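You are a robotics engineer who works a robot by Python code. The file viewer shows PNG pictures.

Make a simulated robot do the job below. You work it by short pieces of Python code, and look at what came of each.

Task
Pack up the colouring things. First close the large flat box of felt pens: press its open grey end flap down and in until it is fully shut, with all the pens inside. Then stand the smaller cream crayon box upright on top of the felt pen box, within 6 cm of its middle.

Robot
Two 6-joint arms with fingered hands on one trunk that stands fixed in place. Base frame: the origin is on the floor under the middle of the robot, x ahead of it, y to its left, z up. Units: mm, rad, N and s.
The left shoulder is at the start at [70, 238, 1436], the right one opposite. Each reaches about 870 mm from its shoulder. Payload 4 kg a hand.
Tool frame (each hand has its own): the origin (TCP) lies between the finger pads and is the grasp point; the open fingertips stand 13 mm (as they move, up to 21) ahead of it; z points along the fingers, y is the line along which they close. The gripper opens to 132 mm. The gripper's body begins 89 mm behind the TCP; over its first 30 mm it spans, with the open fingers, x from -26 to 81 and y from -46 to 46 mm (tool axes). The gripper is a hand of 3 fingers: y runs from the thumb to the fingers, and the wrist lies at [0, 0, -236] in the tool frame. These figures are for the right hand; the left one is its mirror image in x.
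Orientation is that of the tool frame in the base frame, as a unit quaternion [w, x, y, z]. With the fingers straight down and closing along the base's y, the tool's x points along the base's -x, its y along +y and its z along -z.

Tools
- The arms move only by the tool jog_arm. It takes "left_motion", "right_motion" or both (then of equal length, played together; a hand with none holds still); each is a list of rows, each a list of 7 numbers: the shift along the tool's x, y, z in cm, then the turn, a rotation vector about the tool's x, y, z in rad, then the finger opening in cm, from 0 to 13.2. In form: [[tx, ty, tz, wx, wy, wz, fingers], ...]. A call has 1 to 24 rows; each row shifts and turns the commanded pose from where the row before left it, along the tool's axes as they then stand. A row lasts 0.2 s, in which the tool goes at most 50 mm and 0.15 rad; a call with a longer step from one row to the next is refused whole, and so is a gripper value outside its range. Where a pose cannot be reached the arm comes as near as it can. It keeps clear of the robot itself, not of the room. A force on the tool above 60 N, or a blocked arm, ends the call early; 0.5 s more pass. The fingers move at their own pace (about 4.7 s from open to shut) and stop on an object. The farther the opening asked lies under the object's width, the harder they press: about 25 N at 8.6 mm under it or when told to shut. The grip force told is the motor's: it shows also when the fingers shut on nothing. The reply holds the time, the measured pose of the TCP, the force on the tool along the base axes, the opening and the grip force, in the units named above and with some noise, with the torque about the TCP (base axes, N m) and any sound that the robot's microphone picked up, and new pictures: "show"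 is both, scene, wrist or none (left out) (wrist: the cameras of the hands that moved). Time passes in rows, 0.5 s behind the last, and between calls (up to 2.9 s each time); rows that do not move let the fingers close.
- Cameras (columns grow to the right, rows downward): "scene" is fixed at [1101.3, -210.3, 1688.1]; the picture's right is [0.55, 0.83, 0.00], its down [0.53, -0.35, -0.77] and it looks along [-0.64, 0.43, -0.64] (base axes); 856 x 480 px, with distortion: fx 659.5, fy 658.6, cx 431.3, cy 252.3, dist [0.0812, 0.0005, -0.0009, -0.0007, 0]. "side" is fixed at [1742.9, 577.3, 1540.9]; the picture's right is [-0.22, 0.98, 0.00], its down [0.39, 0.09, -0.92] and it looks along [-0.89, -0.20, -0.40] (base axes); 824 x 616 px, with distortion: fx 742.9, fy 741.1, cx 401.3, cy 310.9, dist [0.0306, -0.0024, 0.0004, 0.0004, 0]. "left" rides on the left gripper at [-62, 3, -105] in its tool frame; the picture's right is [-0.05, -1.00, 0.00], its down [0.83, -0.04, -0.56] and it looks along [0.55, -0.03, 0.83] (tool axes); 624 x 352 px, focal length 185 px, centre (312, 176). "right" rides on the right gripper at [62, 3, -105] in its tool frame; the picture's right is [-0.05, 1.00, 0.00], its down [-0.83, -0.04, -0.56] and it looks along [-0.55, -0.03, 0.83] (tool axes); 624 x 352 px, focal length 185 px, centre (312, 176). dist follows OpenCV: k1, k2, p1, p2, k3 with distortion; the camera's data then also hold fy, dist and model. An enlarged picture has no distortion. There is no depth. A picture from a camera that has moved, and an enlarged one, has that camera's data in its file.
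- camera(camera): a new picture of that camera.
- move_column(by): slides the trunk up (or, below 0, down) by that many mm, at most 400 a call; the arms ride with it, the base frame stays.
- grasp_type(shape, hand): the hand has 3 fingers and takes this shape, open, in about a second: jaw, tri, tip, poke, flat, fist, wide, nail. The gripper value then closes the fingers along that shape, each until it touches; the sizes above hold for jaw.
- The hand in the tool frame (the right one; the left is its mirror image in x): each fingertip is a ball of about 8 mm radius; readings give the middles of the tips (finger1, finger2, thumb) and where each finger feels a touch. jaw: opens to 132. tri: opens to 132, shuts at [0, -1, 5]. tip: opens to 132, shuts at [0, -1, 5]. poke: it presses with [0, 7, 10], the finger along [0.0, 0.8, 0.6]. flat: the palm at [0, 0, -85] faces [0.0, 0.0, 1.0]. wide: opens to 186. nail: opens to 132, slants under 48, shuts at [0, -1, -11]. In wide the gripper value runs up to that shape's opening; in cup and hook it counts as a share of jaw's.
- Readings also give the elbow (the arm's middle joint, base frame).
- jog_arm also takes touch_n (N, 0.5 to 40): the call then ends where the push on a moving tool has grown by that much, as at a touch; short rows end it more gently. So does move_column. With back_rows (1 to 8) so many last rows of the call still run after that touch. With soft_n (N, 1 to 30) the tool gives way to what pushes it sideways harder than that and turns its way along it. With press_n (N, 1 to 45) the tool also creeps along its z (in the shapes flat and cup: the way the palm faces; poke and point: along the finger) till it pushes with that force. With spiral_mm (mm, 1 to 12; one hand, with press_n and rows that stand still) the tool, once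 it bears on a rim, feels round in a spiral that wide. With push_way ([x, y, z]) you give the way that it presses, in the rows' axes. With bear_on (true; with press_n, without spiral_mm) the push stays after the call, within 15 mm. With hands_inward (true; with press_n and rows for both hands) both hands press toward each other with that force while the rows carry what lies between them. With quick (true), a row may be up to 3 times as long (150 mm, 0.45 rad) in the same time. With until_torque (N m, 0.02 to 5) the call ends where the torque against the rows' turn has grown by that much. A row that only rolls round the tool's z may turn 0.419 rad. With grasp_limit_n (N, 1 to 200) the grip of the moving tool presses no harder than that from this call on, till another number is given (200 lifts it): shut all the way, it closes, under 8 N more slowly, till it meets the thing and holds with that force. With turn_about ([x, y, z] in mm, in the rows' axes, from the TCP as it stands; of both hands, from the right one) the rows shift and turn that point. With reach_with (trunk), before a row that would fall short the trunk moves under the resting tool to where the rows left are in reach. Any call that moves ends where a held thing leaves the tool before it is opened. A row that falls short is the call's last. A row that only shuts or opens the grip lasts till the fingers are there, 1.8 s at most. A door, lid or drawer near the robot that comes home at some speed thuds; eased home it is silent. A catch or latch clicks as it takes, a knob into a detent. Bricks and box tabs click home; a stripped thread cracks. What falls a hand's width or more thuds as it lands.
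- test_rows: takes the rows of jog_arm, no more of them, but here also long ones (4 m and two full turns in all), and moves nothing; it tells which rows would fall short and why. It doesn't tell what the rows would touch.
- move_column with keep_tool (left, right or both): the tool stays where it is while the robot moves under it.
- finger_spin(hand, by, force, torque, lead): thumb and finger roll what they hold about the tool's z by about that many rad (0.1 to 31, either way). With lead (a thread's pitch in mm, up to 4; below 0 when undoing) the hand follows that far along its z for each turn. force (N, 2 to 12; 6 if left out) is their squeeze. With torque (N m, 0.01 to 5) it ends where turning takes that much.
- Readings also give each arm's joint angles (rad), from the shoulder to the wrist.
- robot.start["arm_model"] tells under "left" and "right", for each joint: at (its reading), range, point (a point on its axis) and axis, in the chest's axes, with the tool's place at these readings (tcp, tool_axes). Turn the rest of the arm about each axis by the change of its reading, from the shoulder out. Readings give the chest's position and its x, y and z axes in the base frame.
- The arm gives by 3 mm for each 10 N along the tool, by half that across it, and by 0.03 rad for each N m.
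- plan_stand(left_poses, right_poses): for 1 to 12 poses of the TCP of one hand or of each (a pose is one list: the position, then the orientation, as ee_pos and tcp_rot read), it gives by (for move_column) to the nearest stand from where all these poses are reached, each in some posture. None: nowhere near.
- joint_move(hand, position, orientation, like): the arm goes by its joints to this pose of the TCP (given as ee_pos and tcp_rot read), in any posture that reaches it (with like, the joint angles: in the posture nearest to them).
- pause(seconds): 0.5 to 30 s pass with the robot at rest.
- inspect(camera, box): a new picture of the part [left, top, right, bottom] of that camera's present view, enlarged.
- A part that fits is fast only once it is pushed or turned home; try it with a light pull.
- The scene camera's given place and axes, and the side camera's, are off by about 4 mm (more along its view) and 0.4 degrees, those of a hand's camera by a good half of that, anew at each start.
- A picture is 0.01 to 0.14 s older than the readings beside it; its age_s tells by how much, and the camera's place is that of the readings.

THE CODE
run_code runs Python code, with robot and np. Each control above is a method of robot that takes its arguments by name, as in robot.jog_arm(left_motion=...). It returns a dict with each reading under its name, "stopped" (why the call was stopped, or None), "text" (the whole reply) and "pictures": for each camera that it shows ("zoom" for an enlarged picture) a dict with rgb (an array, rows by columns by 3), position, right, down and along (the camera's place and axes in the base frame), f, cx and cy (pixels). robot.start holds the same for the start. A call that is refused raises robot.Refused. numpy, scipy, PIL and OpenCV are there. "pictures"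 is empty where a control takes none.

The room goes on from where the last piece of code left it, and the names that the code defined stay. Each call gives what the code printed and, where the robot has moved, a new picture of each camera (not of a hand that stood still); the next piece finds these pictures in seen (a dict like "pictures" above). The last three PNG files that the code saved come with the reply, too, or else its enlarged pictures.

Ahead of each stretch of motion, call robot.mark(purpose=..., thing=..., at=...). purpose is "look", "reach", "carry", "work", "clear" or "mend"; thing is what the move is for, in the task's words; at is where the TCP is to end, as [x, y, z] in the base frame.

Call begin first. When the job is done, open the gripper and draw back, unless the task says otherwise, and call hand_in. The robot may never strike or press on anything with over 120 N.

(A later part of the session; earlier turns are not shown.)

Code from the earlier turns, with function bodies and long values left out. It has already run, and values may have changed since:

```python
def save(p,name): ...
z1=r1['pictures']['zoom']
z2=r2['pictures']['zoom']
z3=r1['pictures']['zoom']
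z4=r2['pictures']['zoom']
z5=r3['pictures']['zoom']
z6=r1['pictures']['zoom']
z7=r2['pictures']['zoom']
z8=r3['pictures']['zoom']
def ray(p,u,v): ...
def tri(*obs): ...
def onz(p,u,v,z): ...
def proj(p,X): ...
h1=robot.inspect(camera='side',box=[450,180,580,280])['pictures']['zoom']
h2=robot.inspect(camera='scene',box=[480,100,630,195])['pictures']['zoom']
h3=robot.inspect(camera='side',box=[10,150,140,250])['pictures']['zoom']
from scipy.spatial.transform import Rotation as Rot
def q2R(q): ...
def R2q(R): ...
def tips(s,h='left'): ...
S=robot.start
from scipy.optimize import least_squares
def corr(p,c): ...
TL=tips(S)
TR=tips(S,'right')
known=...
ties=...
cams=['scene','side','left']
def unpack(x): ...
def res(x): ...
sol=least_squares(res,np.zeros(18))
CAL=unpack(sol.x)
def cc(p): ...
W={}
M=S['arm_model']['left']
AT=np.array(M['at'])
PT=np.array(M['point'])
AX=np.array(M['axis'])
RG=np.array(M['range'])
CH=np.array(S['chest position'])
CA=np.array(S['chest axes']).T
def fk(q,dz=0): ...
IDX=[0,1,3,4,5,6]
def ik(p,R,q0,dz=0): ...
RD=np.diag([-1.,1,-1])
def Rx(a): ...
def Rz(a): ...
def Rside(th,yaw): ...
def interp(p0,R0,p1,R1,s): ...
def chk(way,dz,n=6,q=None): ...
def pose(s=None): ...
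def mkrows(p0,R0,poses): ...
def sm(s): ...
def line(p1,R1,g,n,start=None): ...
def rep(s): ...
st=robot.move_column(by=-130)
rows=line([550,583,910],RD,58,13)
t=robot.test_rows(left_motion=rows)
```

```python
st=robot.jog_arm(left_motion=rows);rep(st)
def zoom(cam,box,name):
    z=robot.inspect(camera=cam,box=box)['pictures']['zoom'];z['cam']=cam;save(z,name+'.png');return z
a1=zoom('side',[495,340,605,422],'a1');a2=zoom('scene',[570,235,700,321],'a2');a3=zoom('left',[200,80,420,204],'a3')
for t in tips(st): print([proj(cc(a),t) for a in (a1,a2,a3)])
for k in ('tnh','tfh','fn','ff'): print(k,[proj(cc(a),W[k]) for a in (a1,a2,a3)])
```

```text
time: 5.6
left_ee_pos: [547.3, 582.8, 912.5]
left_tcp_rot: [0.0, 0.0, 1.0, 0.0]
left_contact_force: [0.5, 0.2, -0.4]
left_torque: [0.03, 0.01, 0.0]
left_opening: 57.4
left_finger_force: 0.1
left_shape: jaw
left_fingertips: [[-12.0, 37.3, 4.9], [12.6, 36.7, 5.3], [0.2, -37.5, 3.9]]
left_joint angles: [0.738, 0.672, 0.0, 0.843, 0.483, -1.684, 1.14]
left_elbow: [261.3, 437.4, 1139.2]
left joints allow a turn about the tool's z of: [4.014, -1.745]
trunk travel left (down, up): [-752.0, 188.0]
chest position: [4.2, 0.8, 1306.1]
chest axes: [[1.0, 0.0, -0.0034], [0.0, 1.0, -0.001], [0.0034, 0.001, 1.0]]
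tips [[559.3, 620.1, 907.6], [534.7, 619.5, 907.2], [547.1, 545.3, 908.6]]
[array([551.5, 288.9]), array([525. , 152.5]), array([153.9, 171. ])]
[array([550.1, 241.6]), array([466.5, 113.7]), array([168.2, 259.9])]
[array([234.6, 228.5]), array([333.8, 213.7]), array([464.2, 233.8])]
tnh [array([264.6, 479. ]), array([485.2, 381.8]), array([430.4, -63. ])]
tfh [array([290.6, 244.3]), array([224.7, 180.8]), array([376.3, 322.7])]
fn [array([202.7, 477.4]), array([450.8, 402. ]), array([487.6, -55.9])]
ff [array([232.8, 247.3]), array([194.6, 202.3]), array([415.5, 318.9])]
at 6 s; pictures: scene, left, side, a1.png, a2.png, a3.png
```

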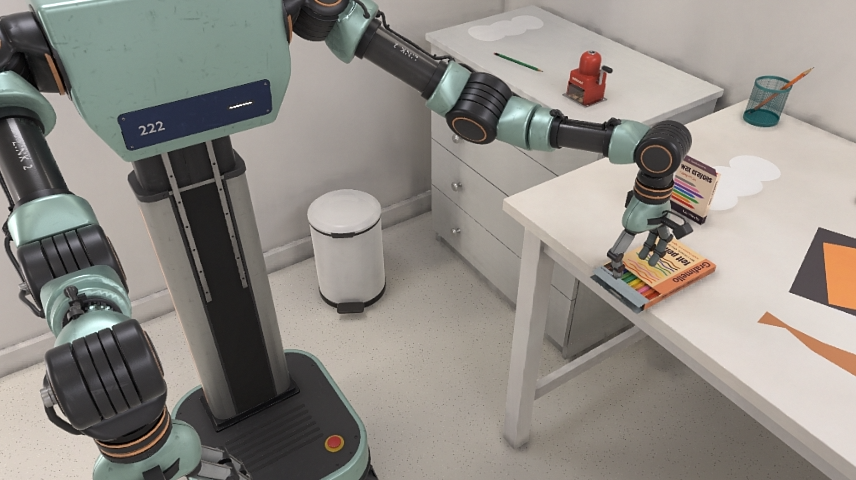

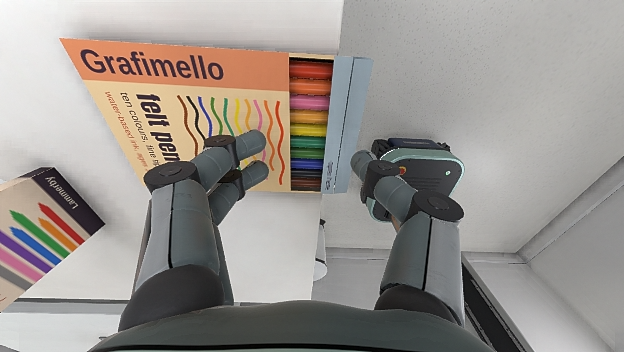

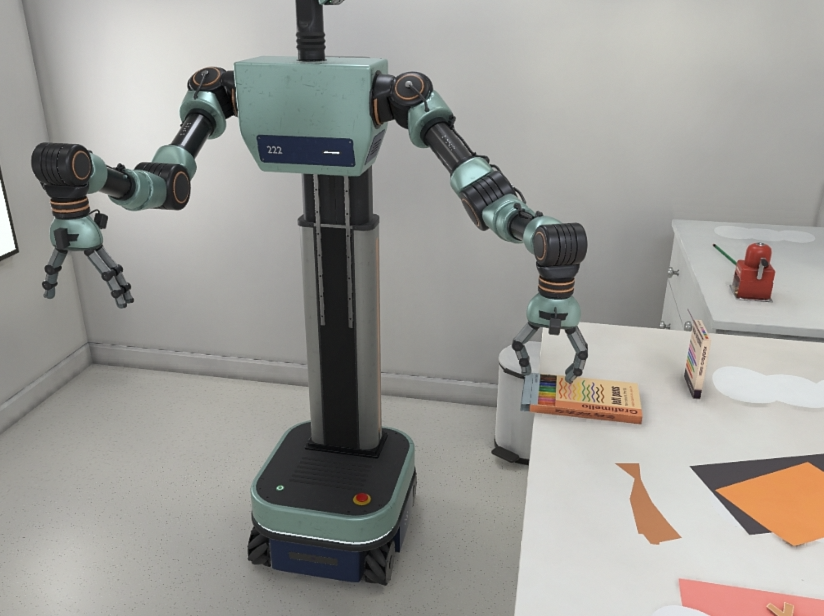

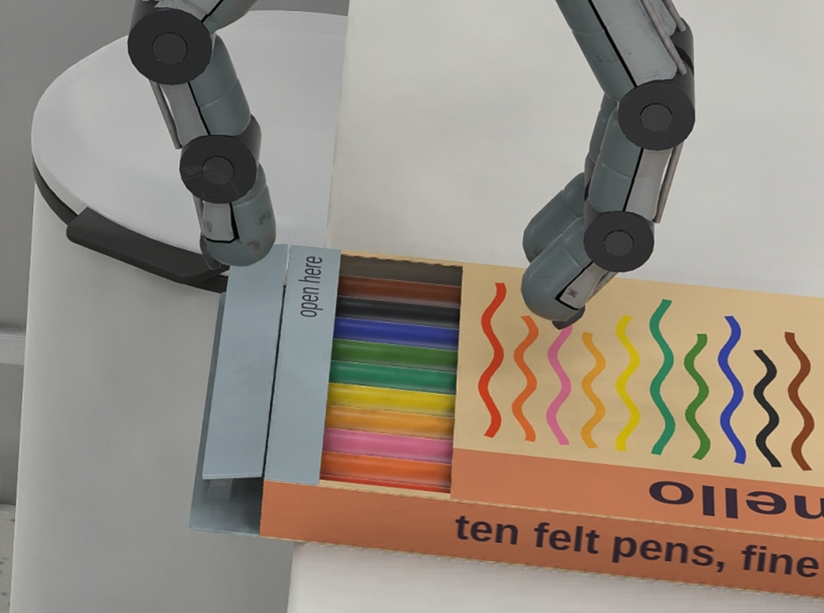

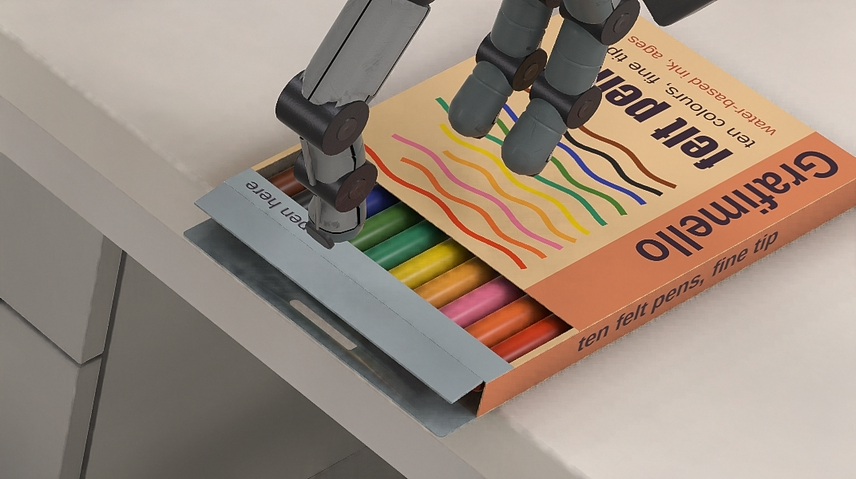

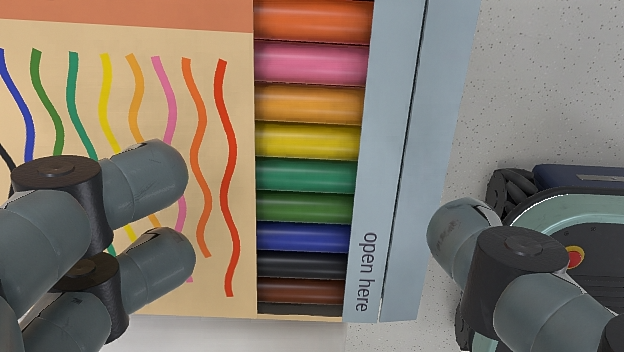

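```python
robot.mark(purpose='reach',thing='grey end flap of the felt pen box',at=[548,583,889])
steps=[3,5,5,4,2.5,1.5,1,1,1,1,1,1]
rows=[[0,0,s/10,0,0,0,5.8] for s in steps]
st=robot.jog_arm(left_motion=rows,touch_n=3.5);rep(st)
a1=zoom('side',[495,350,605,432],'a1');a2=zoom('scene',[570,235,700,321],'a2');a3=zoom('left',[200,60,460,207],'a3')
```

```text
time: 8.4
left_ee_pos: [547.1, 581.9, 890.4]
left_tcp_rot: [0.0, 0.001, 1.0, 0.001]
left_contact_force: [1.3, 0.3, 4.0]
left_torque: [0.13, 0.02, -0.02]
left_opening: 57.5
left_finger_force: 0.1
left_shape: jaw
left_fingertips: [[-12.3, 37.0, 6.1], [11.7, 36.8, 6.1], [0.2, -37.5, 3.9]]
left_touch: [[-10.8, 38.0, 14.9], [11.7, 37.6, 14.8], -]
left_joint angles: [0.737, 0.653, 0.0, 0.784, 0.466, -1.623, 1.124]
left_elbow: [261.5, 432.1, 1137.4]
left joints allow a turn about the tool's z of: [4.014, -1.745]
trunk travel left (down, up): [-752.0, 188.0]
chest position: [3.8, 0.3, 1306.2]
chest axes: [[1.0, 0.0, -0.0031], [0.0, 1.0, -0.0005], [0.0031, 0.0005, 1.0]]
stopped in row 11 (left hand): the force on the tool changed by as much as was asked; the commanded pose now lies on the row's line, as far along as the tool got
tips [[559.5, 618.9, 884.4], [535.5, 618.7, 884.4], [546.8, 544.4, 886.4]]
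at 11 s; pictures: scene, left, side, a1.png, a2.png, a3.png
```

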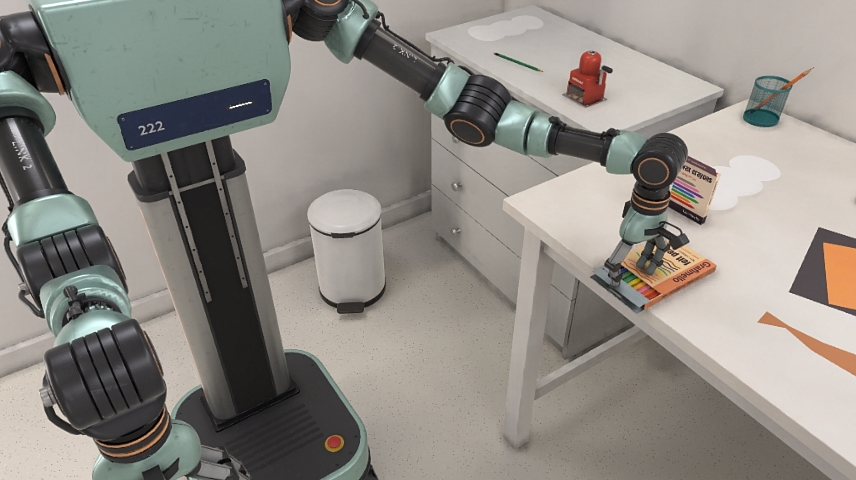

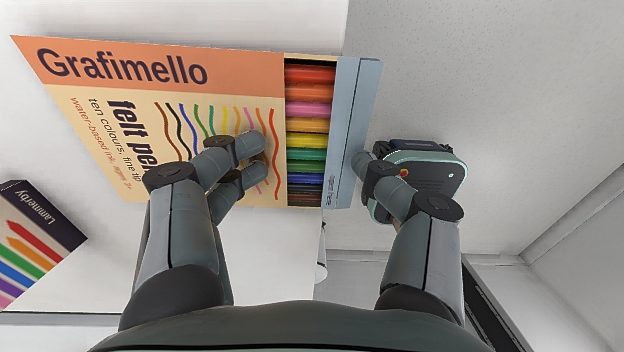

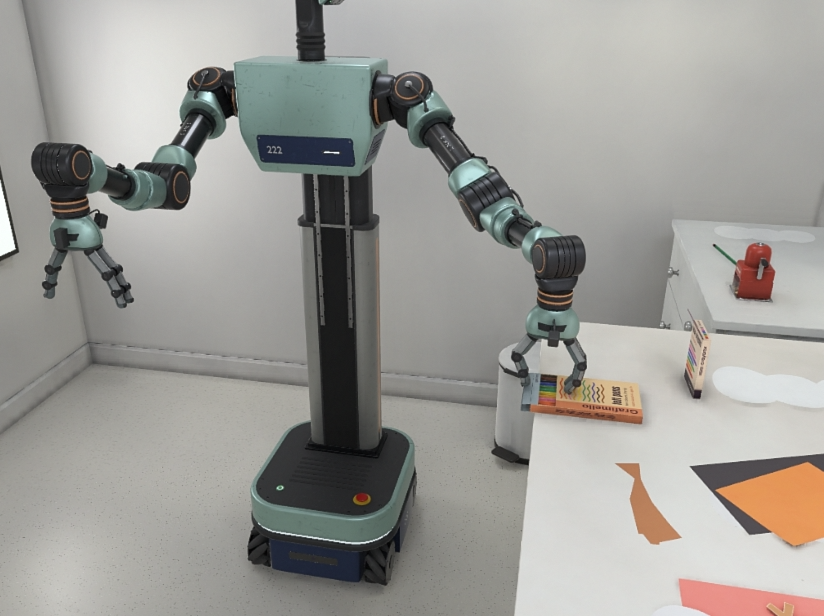

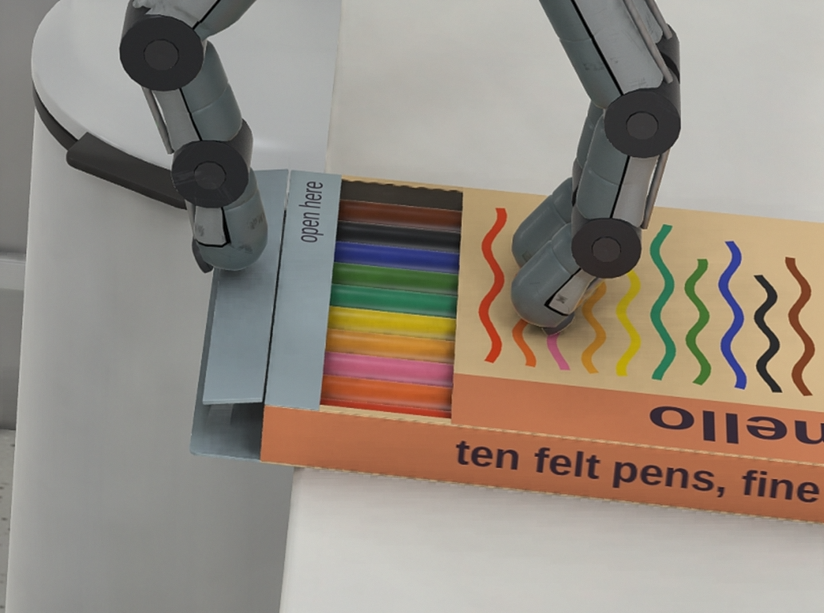

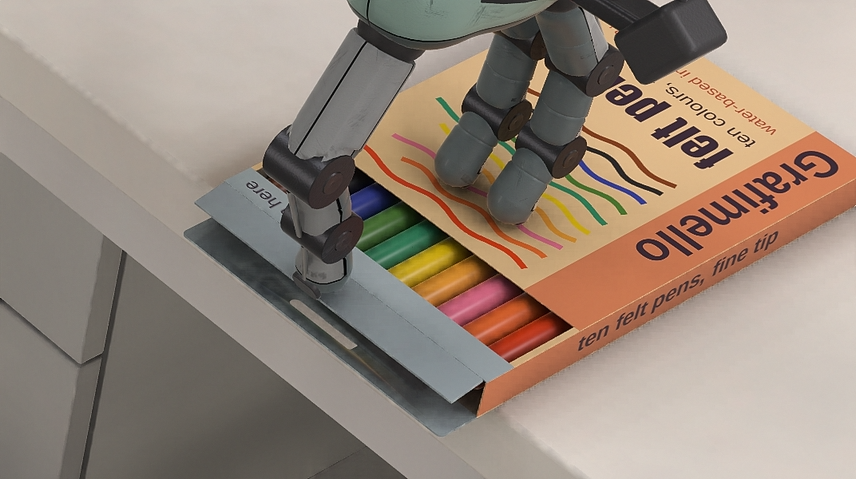

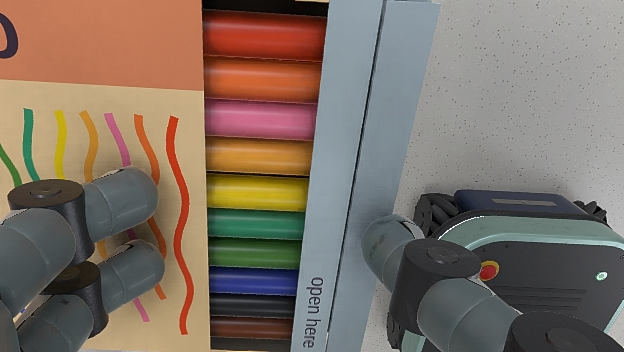

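```python
robot.mark(purpose='work',thing='grey end flap of the felt pen box',at=[547,580,883])
n=9;A=np.radians(11.0)
rows=[[0,0,0.05*(sm(k/n)-sm((k-1)/n)),-A*(sm(k/n)-sm((k-1)/n)),0,0,5.8] for k in range(1,n+1)]
st=robot.jog_arm(left_motion=rows,turn_about=[0,37.5,13],touch_n=8);rep(st)
a1=zoom('side',[495,350,605,432],'a1');a2=zoom('scene',[570,235,700,321],'a2');a3=zoom('left',[200,40,460,220],'a3')
```

```text
time: 13.9
left_ee_pos: [548.2, 579.8, 883.8]
left_tcp_rot: [0.004, -0.002, 0.995, 0.096]
left_contact_force: [0.6, 1.5, 3.4]
left_torque: [0.04, -0.04, -0.03]
left_opening: 57.7
left_finger_force: 0.1
left_shape: jaw
left_fingertips: [[-12.3, 37.0, 6.1], [11.8, 37.0, 4.3], [0.2, -37.5, 3.9]]
left_touch: [[-9.5, 37.7, 15.8], [15.9, 38.4, 13.8], [4.8, -41.3, 13.8]]
left_joint angles: [0.621, 0.604, 0.0, 0.979, 0.302, -1.607, 1.237]
left_elbow: [247.3, 422.7, 1110.5]
left joints allow a turn about the tool's z of: [4.189, -1.745]
trunk travel left (down, up): [-752.0, 188.0]
chest position: [5.1, 0.5, 1306.6]
chest axes: [[1.0, 0.0, -0.003], [0.0, 1.0, -0.0006], [0.003, 0.0006, 1.0]]
tips [[560.4, 617.3, 885.0], [536.3, 616.9, 886.6], [548.2, 543.7, 872.8]]
at 14 s; pictures: scene, left, side, a1.png, a2.png, a3.png
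```

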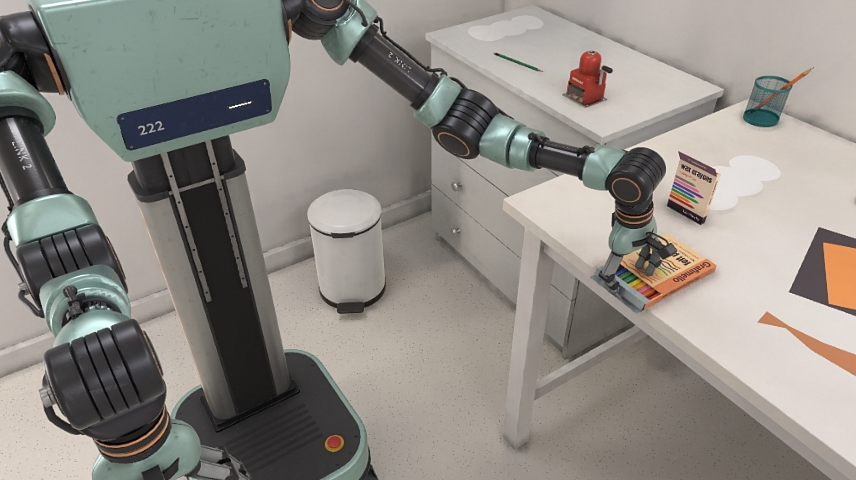

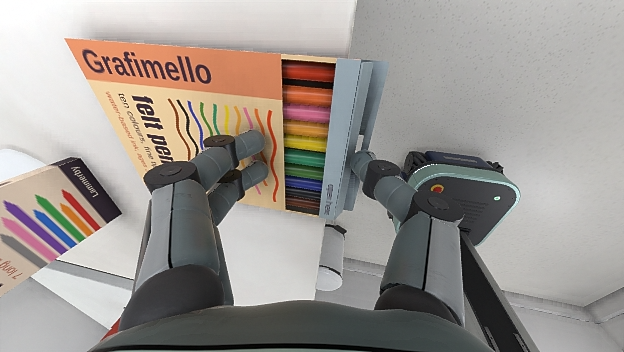

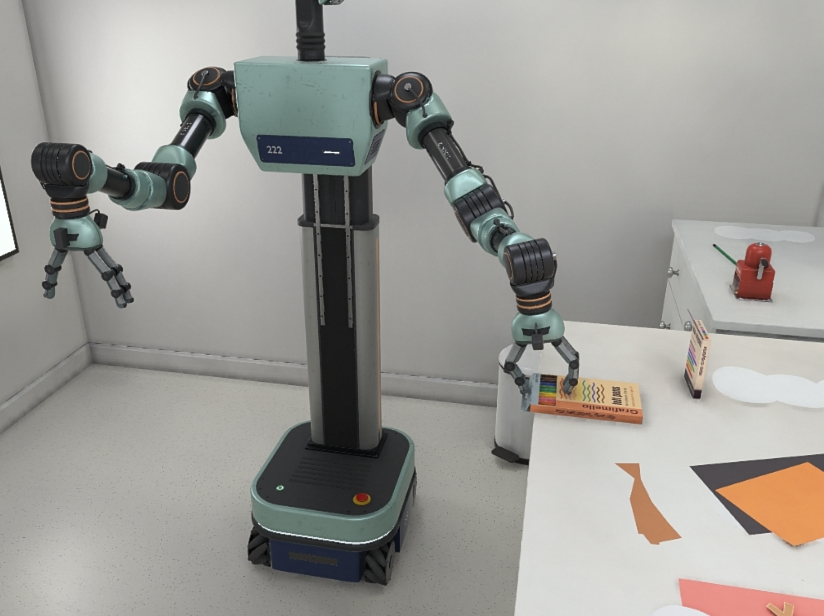

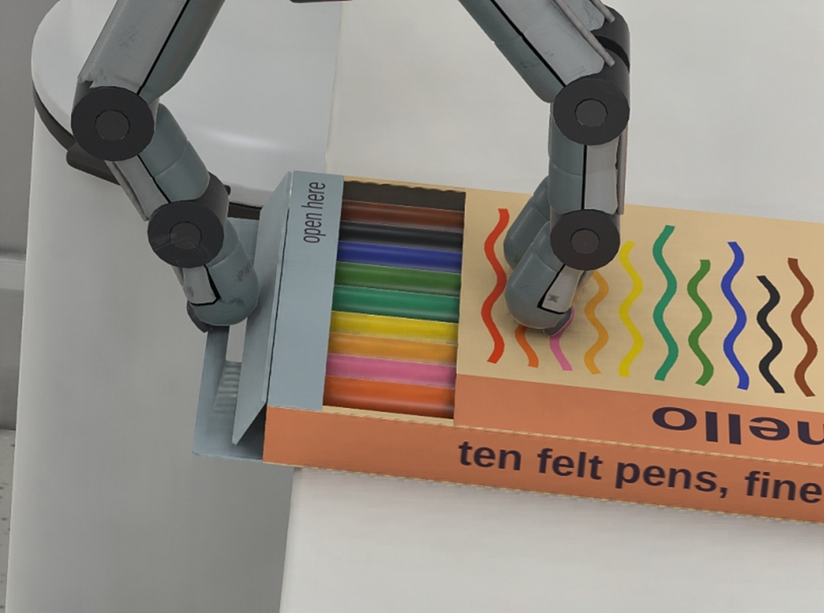

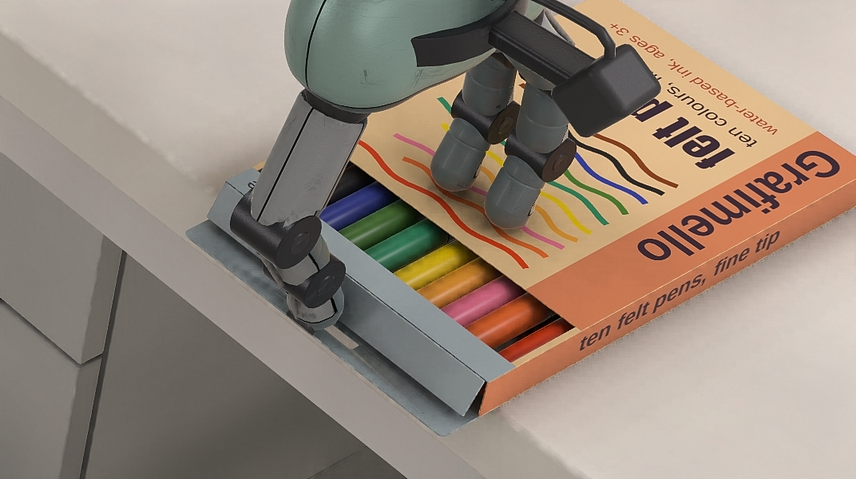

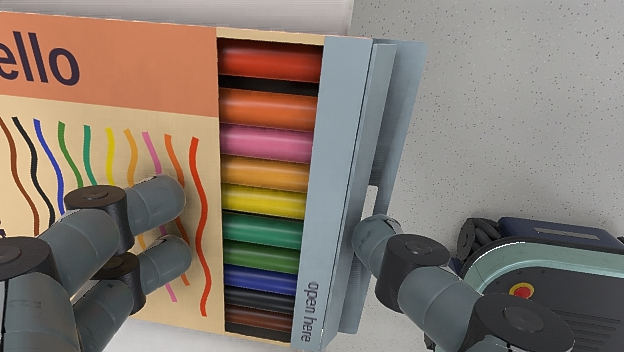

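```python
robot.mark(purpose='work',thing='grey end flap of the felt pen box',at=[548,584,884])
p0,R0=pose()
ps=[(p0+np.array([0,y,0]),R0,g) for y,g in ((1,54.5),(2,54.5),(3,51),(4,51),(4,51),(4,51))]
st=robot.jog_arm(left_motion=mkrows(p0,R0,ps),grasp_limit_n=10);rep(st)
a1=zoom('side',[495,350,605,432],'a1');a2=zoom('scene',[570,235,700,321],'a2');a3=zoom('left',[200,40,460,220],'a3')
```

```text
time: 15.8
left_ee_pos: [547.7, 583.2, 882.5]
left_tcp_rot: [0.004, -0.001, 0.995, 0.097]
left_contact_force: [-0.5, -1.9, 5.6]
left_mean force: [-0.03, -1.82, 5.58]
left_torque: [0.17, 0.01, 0.02]
left_opening: 42.9
left_finger_force: 0.9
left_shape: jaw
left_fingertips: [[-11.9, 28.7, 5.1], [11.9, 28.4, 5.8], [-0.3, -31.2, 4.3]]
left_touch: [[-8.8, 27.3, 13.5], [13.9, 28.3, 13.8], [-0.3, -23.3, 5.9]]
left_joint angles: [0.63, 0.607, 0.0, 0.963, 0.3, -1.6, 1.227]
left_elbow: [250.7, 420.5, 1111.1]
left joints allow a turn about the tool's z of: [4.189, -1.745]
trunk travel left (down, up): [-752.0, 188.0]
chest position: [2.9, 0.3, 1305.1]
chest axes: [[1.0, 0.0, -0.0026], [0.0, 1.0, 0.0003], [0.0026, -0.0003, 1.0]]
heard: click
tips [[559.6, 612.4, 883.1], [535.8, 612.2, 882.2], [548.1, 553.4, 872.3]]
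at 16 s; pictures: scene, left, side, a1.png, a2.png, a3.png
```

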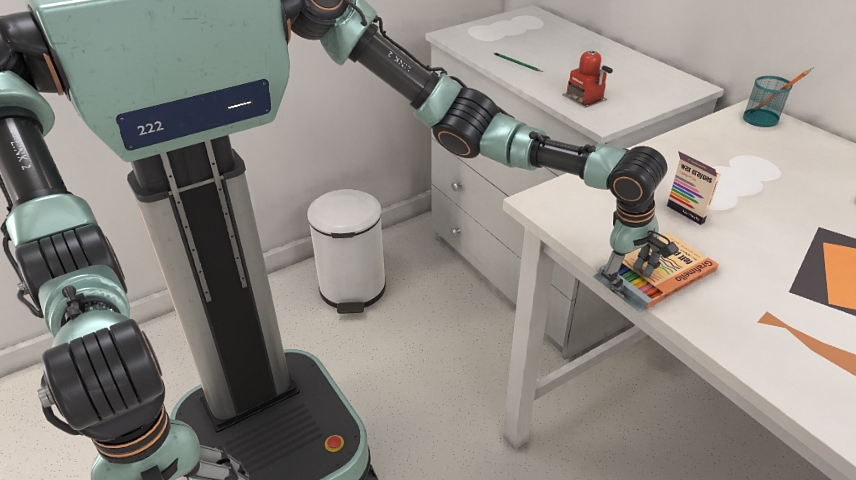

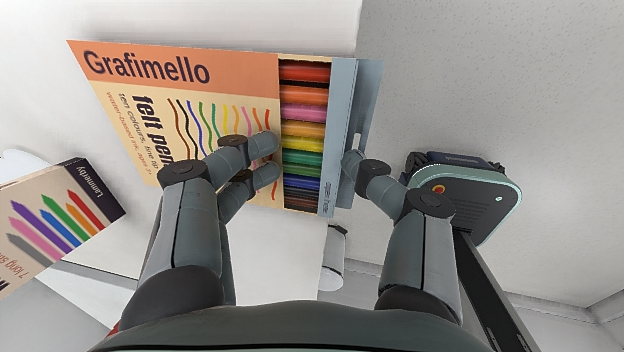

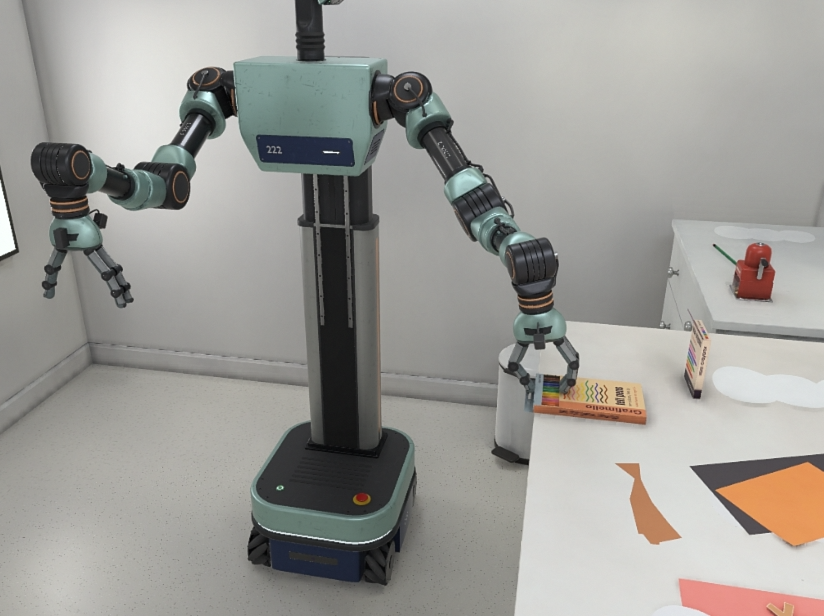

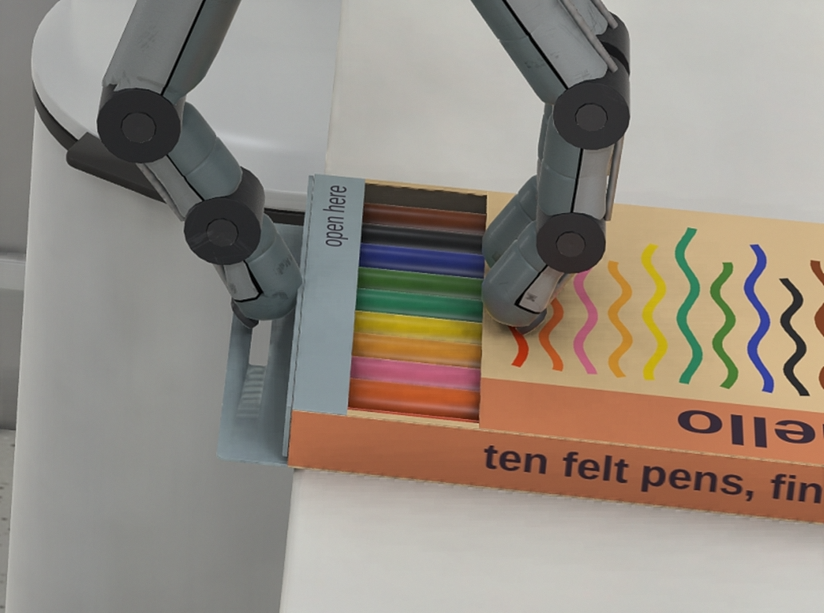

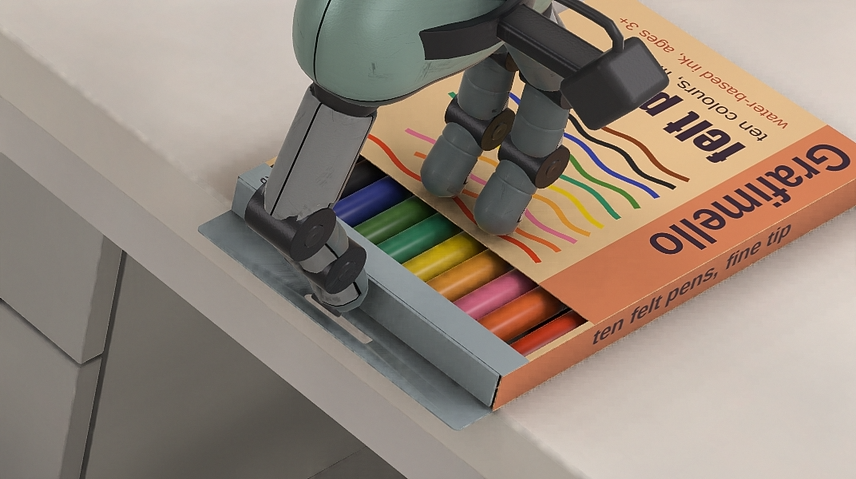

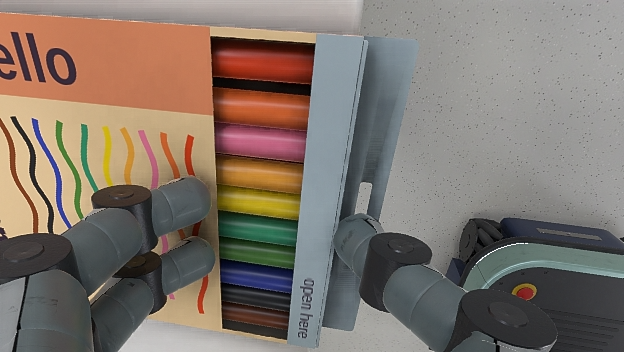

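```python
a1=zoom('side',[510,362,590,422],'a1');a2=zoom('scene',[580,255,680,321],'a2');a3=zoom('left',[200,40,460,220],'a3')
```

```text
at 16 s; pictures: a1.png, a2.png, a3.png
```

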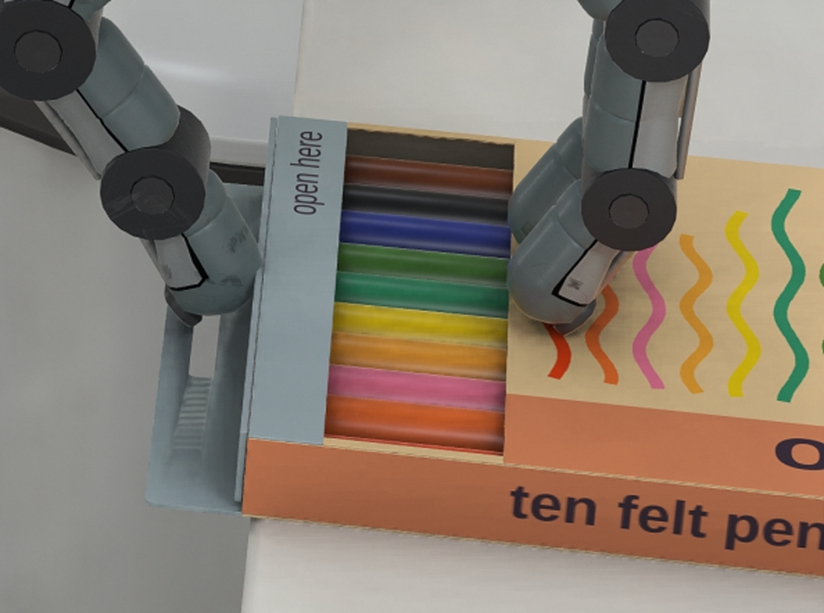

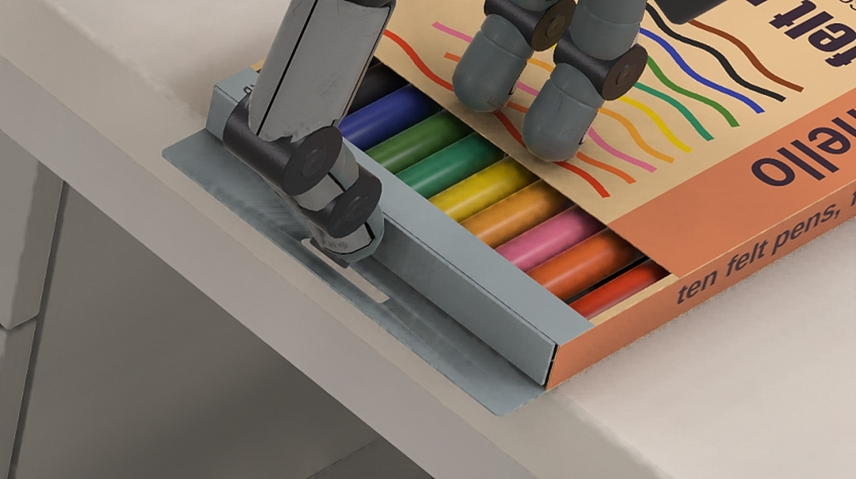

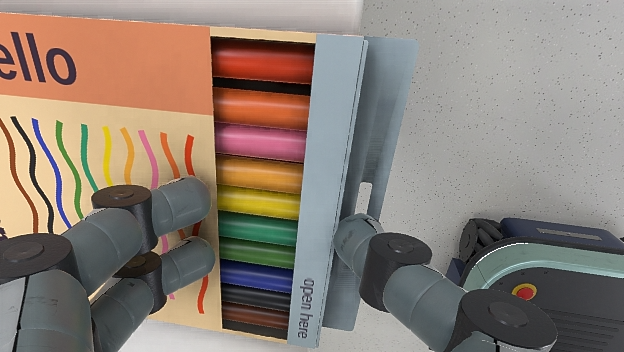

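```python
p0,R0=pose()
tgt=p0+np.array([0,-3,28])
robot.mark(purpose='clear',thing='felt pen box',at=[float(a) for a in tgt])
ps=[(p0+np.array([0,y,z]),R0,g) for y,z,g in ((-0.8,1.2,54),(-2,4,62),(-3,11,70),(-3,21,76),(-3,28,80))]
st=robot.jog_arm(left_motion=mkrows(p0,R0,ps));rep(st)
a1=zoom('side',[505,345,665,455],'a1');a2=zoom('scene',[570,215,730,325],'a2');a3=zoom('side',[510,362,590,422],'a3')
def Rside2(th,yaw): return Rside(th,yaw)@np.diag([-1.,-1,1])
Rg=Rside2(20,3)
chk([('pre',[460,787,960],Rg),('grasp',[457,843,940],Rg),('lift',[457,840,975],Rg),('place',[550,655,956],Rg),('back',[554,560,1000],Rg)],-128,q=st['left_joint angles'])
```

```text
time: 17.2
left_ee_pos: [545.9, 581.0, 909.8]
left_tcp_rot: [0.003, -0.001, 0.995, 0.096]
left_contact_force: [0.3, 0.0, -0.6]
left_torque: [0.01, 0.01, 0.03]
left_opening: 79.1
left_finger_force: 0.1
left_shape: jaw
left_fingertips: [[-11.8, 48.2, 6.4], [12.0, 47.5, 4.6], [0.0, -48.7, 3.7]]
left_joint angles: [0.625, 0.63, 0.0, 1.047, 0.325, -1.681, 1.243]
left_elbow: [245.2, 426.1, 1115.3]
left joints allow a turn about the tool's z of: [4.189, -1.745]
trunk travel left (down, up): [-752.0, 188.0]
chest position: [5.2, 1.0, 1306.4]
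chest axes: [[1.0, 0.0, -0.0034], [0.0, 1.0, -0.001], [0.0034, 0.001, 1.0]]
tips [[557.6, 629.6, 912.8], [533.8, 628.5, 914.3], [546.0, 533.9, 896.9]]
pre 3 0.70 0.57 0.00 0.85 -0.30 -1.61 0.48 err 0.0 elbow [ 265.5  410.5 1120.2] wrist [ 556.5  535.7 1112.9]
pre 6 0.36 0.70 0.00 1.02 -0.58 -1.27 -0.03 err 0.0 elbow [ 183.   442.9 1087.4] wrist [ 471.6  565.1 1040.8]
grasp 3 0.43 0.71 0.00 0.86 -0.61 -1.16 -0.00 err 0.0 elbow [ 198.5  444.3 1097.6] wrist [ 470.1  593.1 1030.8]
grasp 6 0.56 0.70 0.00 0.62 -0.70 -1.01 0.05 err 0.0 elbow [ 223.5  443.6 1114.6] wrist [ 468.6  621.1 1020.8]
lift 3 0.51 0.73 0.00 0.73 -0.63 -1.07 -0.01 err 0.0 elbow [ 211.5  449.9 1112.2] wrist [ 468.6  619.6 1038.3]
lift 6 0.48 0.76 0.00 0.82 -0.57 -1.13 -0.05 err 0.0 elbow [ 202.4  456.  1112.5] wrist [ 468.6  618.1 1055.8]
place 3 0.49 0.58 0.00 0.96 -0.71 -1.31 -0.06 err 0.0 elbow [ 221.6  412.5 1084.4] wrist [ 515.1  525.6 1046.3]
place 6 0.58 0.38 0.00 0.93 -0.91 -1.40 -0.03 err 0.0 elbow [ 256.8  354.7 1073.3] wrist [ 561.6  433.1 1036.8]
back 3 0.54 0.31 0.00 1.10 -0.95 -1.52 -0.11 err 0.0 elbow [ 251.   334.1 1059.5] wrist [ 563.6  385.6 1058.8]
back 6 0.53 0.23 0.00 1.22 -1.03 -1.61 -0.18 err 0.0 elbow [ 251.6  307.9 1051.1] wrist [ 565.6  338.1 1080.8]
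at 17 s; pictures: scene, left, side, a1.png, a2.png, a3.png
```

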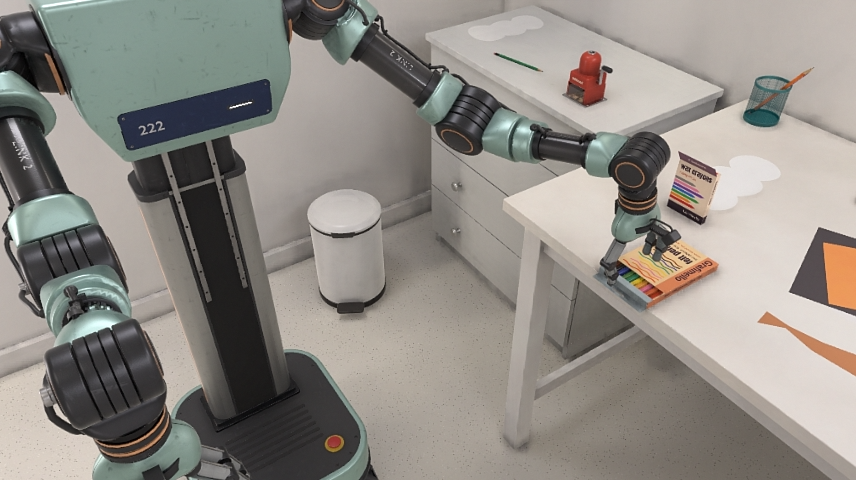

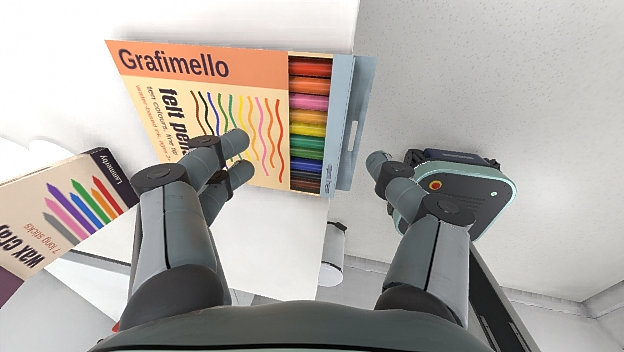

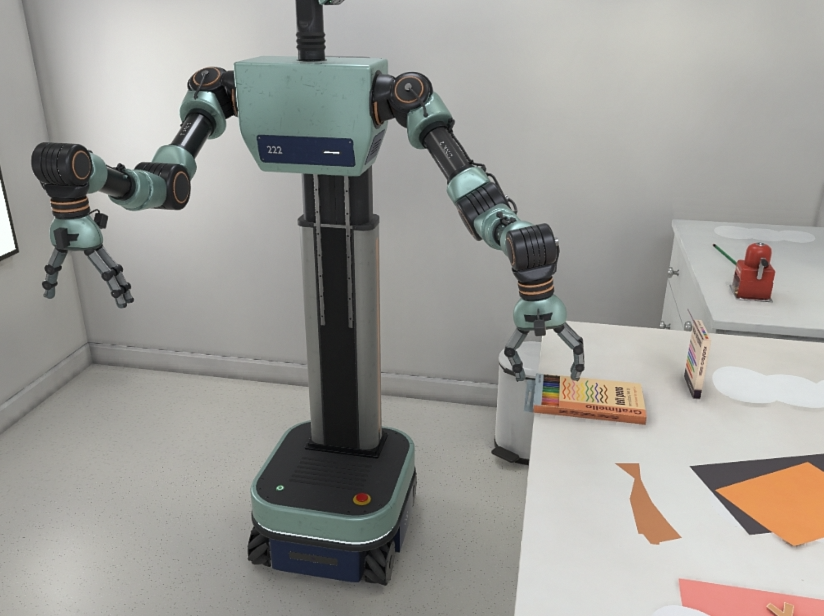

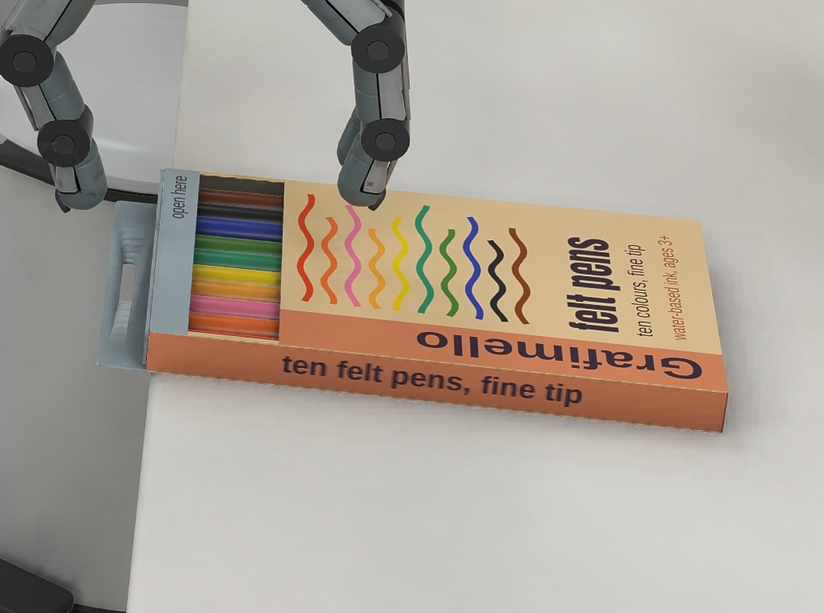

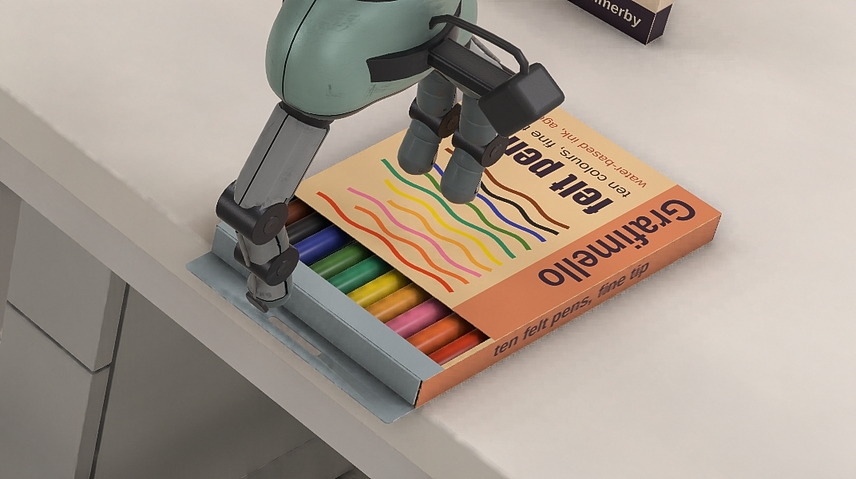

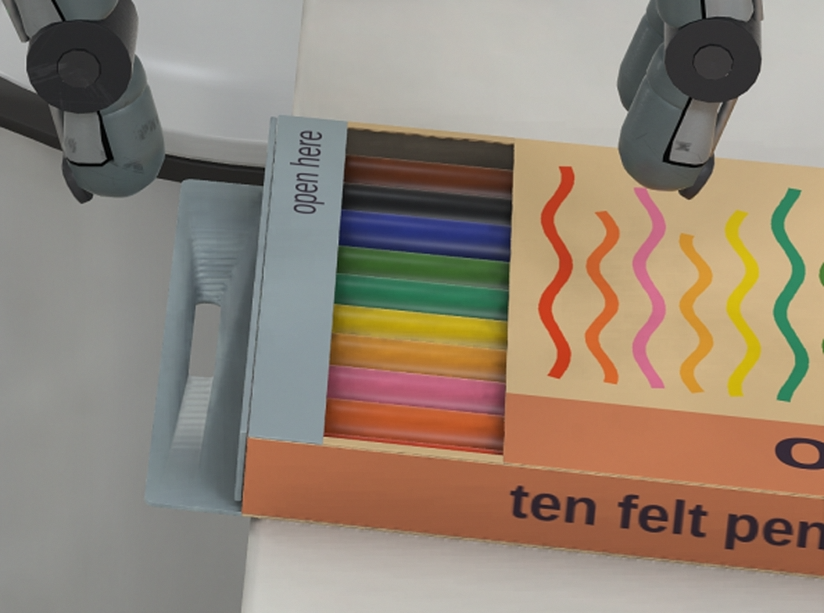

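```python
CB=np.array([457.2,843.6,940.])
Rg=Rside2(20,3)
GR=CB-5*Rg[:,2]     # fingertip middles on the box's mid-plane
PRE=GR-45*Rg[:,2]
def bez(P,s):
    P=[np.array(a,float) for a in P]
    while len(P)>1: P=[a+(b-a)*s for a,b in zip(P,P[1:])]
    return P[0]
p0,R0=pose();n=19
ps=[(bez([p0,[535,615,970],PRE-70*Rg[:,2],PRE],sm(k/n)),interp(p0,R0,p0,Rg,sm(k/n))[1],112) for k in range(1,n+1)]
body=np.array([[-81,15,-89],[-81,-15,-89],[-85,0,-125],[-12,65,15],[12,65,15],[0,-65,15]])
for p,R,g in ps[::2]: print(p,(p+body@R.T)[:,2])
rows=mkrows(p0,R0,ps);print(np.abs(np.array(rows)).max(0),max(np.linalg.norm(r[3:6]) for r in rows))
print(robot.test_rows(left_motion=rows+[[0,0,4.5,0,0,0,11.2]])['text'],PRE,GR)
```

```text
[545.6 581.8 911.2] [1001.2  995.3 1033.6  909.3  909.4  883.7]
[542.9 588.9 921.2] [1005.5  998.4 1036.6  921.4  923.   891.2]
[535.6 605.  936.5] [1008.9 1000.  1037.4  939.4  944.   903.2]
[522.3 631.7 951.8] [1006.   995.8 1030.9  956.6  965.   916.6]
[504.7 667.2 963.1] [ 994.3  984.  1015.   967.4  980.1  929.1]
[486.4 706.6 968.4] [975.2 966.3 991.6 969.6 986.2 939.3]
[471.8 743.5 968. ] [952.6 946.3 965.5 963.9 983.5 946.3]
[463.3 772.4 963.9] [931.8 928.5 942.2 953.9 975.4 950.2]
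[460.2 790.4 959.2] [917.  916.  926.  944.6 966.9 951.7]
[459.7 796.7 957.1] [911.4 911.4 920.  940.7 963.2 952. ]
[ 1.7  1.3  1.6  0.1  0.1  0.1 11.2] 0.1407747886000393
every row is in reach
left fingertips at the last pose, as now bent (base frame): [[507.0, 844.0, 928.0], [505.0, 851.0, 951.0], [410.0, 841.0, 941.0]] [459.7 796.7 957.1] [457.4 838.9 941.7]
at 17 s; pictures: scene, side
```

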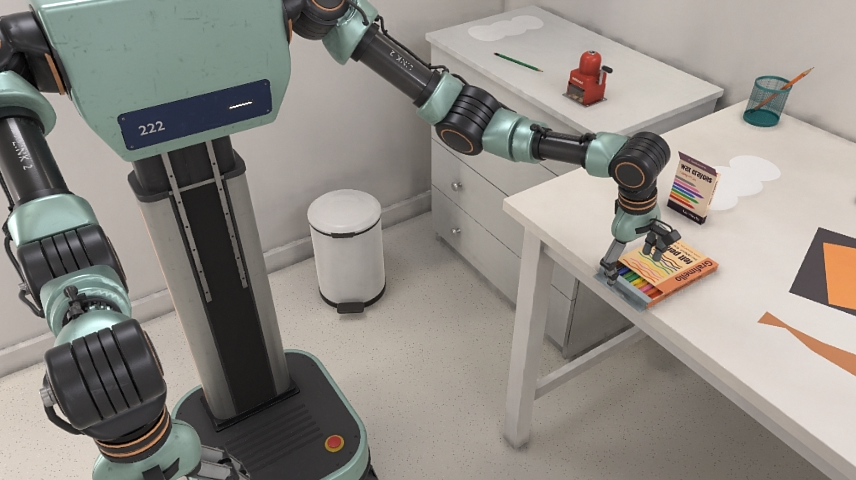

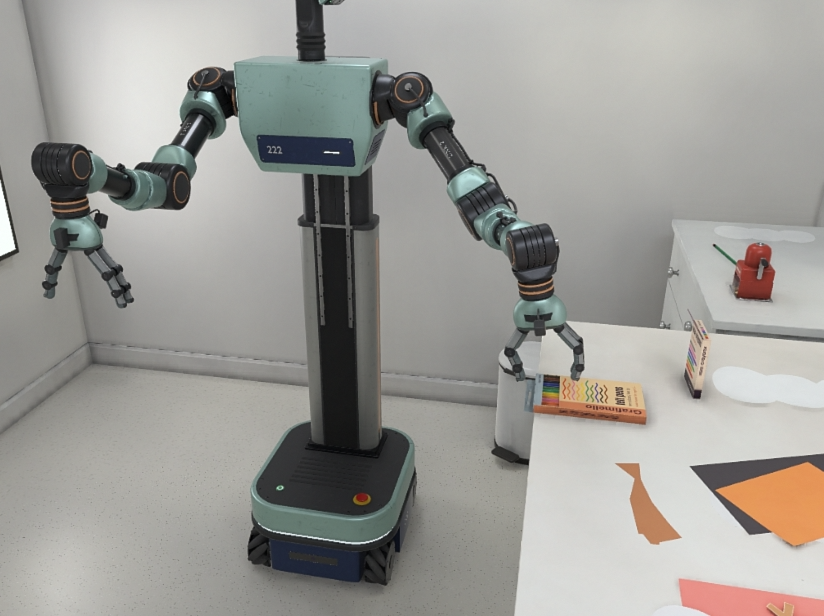

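```python
robot.mark(purpose='reach',thing='cream crayon box',at=[float(a) for a in GR])
st=robot.jog_arm(left_motion=rows);rep(st)
print('rot err',np.degrees(Rot.from_matrix(pose()[1]@Rg.T).as_rotvec()))
b1=zoom('side',[610,300,750,410],'b1');b2=zoom('scene',[630,140,770,235],'b2');b3=zoom('left',[150,10,470,290],'b3')
for t in tips(st): print([proj(cc(a),t) for a in (b1,b2,b3)])
for k in ('cbfn','cbff','ctfn','ctff'): print(k,[proj(cc(a),W[k]) for a in (b1,b2,b3)])
```

```text
time: 21.4
left_ee_pos: [461.2, 796.7, 959.0]
left_tcp_rot: [-0.418, 0.563, 0.594, 0.394]
left_contact_force: [-0.2, -0.6, -0.3]
left_torque: [-0.03, 0.0, -0.01]
left_opening: 111.1
left_finger_force: 0.1
left_shape: jaw
left_fingertips: [[-12.5, 63.6, 6.5], [12.5, 63.9, 5.3], [-0.3, -65.4, 4.9]]
left_joint angles: [0.36, 0.714, 0.0, 1.009, -0.571, -1.258, -0.028]
left_elbow: [182.5, 448.2, 1088.9]
left joints allow a turn about the tool's z of: [2.967, -2.967]
trunk travel left (down, up): [-752.0, 188.0]
chest position: [4.9, 1.0, 1306.4]
chest axes: [[1.0, 0.0, -0.0032], [0.0, 1.0, -0.0011], [0.0032, 0.0011, 1.0]]
tips [[524.6, 802.1, 944.9], [524.5, 809.5, 968.8], [395.6, 797.6, 957.2]]
rot err [0.1 0.2 0.2]
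[array([408.2, 342.2]), array([479.7, 320.3]), array([193.1, 157. ])]
[array([445.1, 275.5]), array([509.1, 262.3]), array([202.1, 199.4])]
[array([354.5, 135.3]), array([218.8, 144.1]), array([432.4, 190.7])]
cbfn [array([482.5, 547.7]), array([436.2, 427.2]), array([253.3,  14.8])]
cbff [array([434.6, 424.8]), array([268.3, 331.6]), array([392.3,  23.1])]
ctfn [array([541.1, 221.7]), array([513. , 186.1]), array([256. , 205.2])]
ctff [array([490.6, 113.7]), array([332.2,  94.2]), array([373. , 208.6])]
at 21 s; pictures: scene, left, side, b1.png, b2.png, b3.png
```

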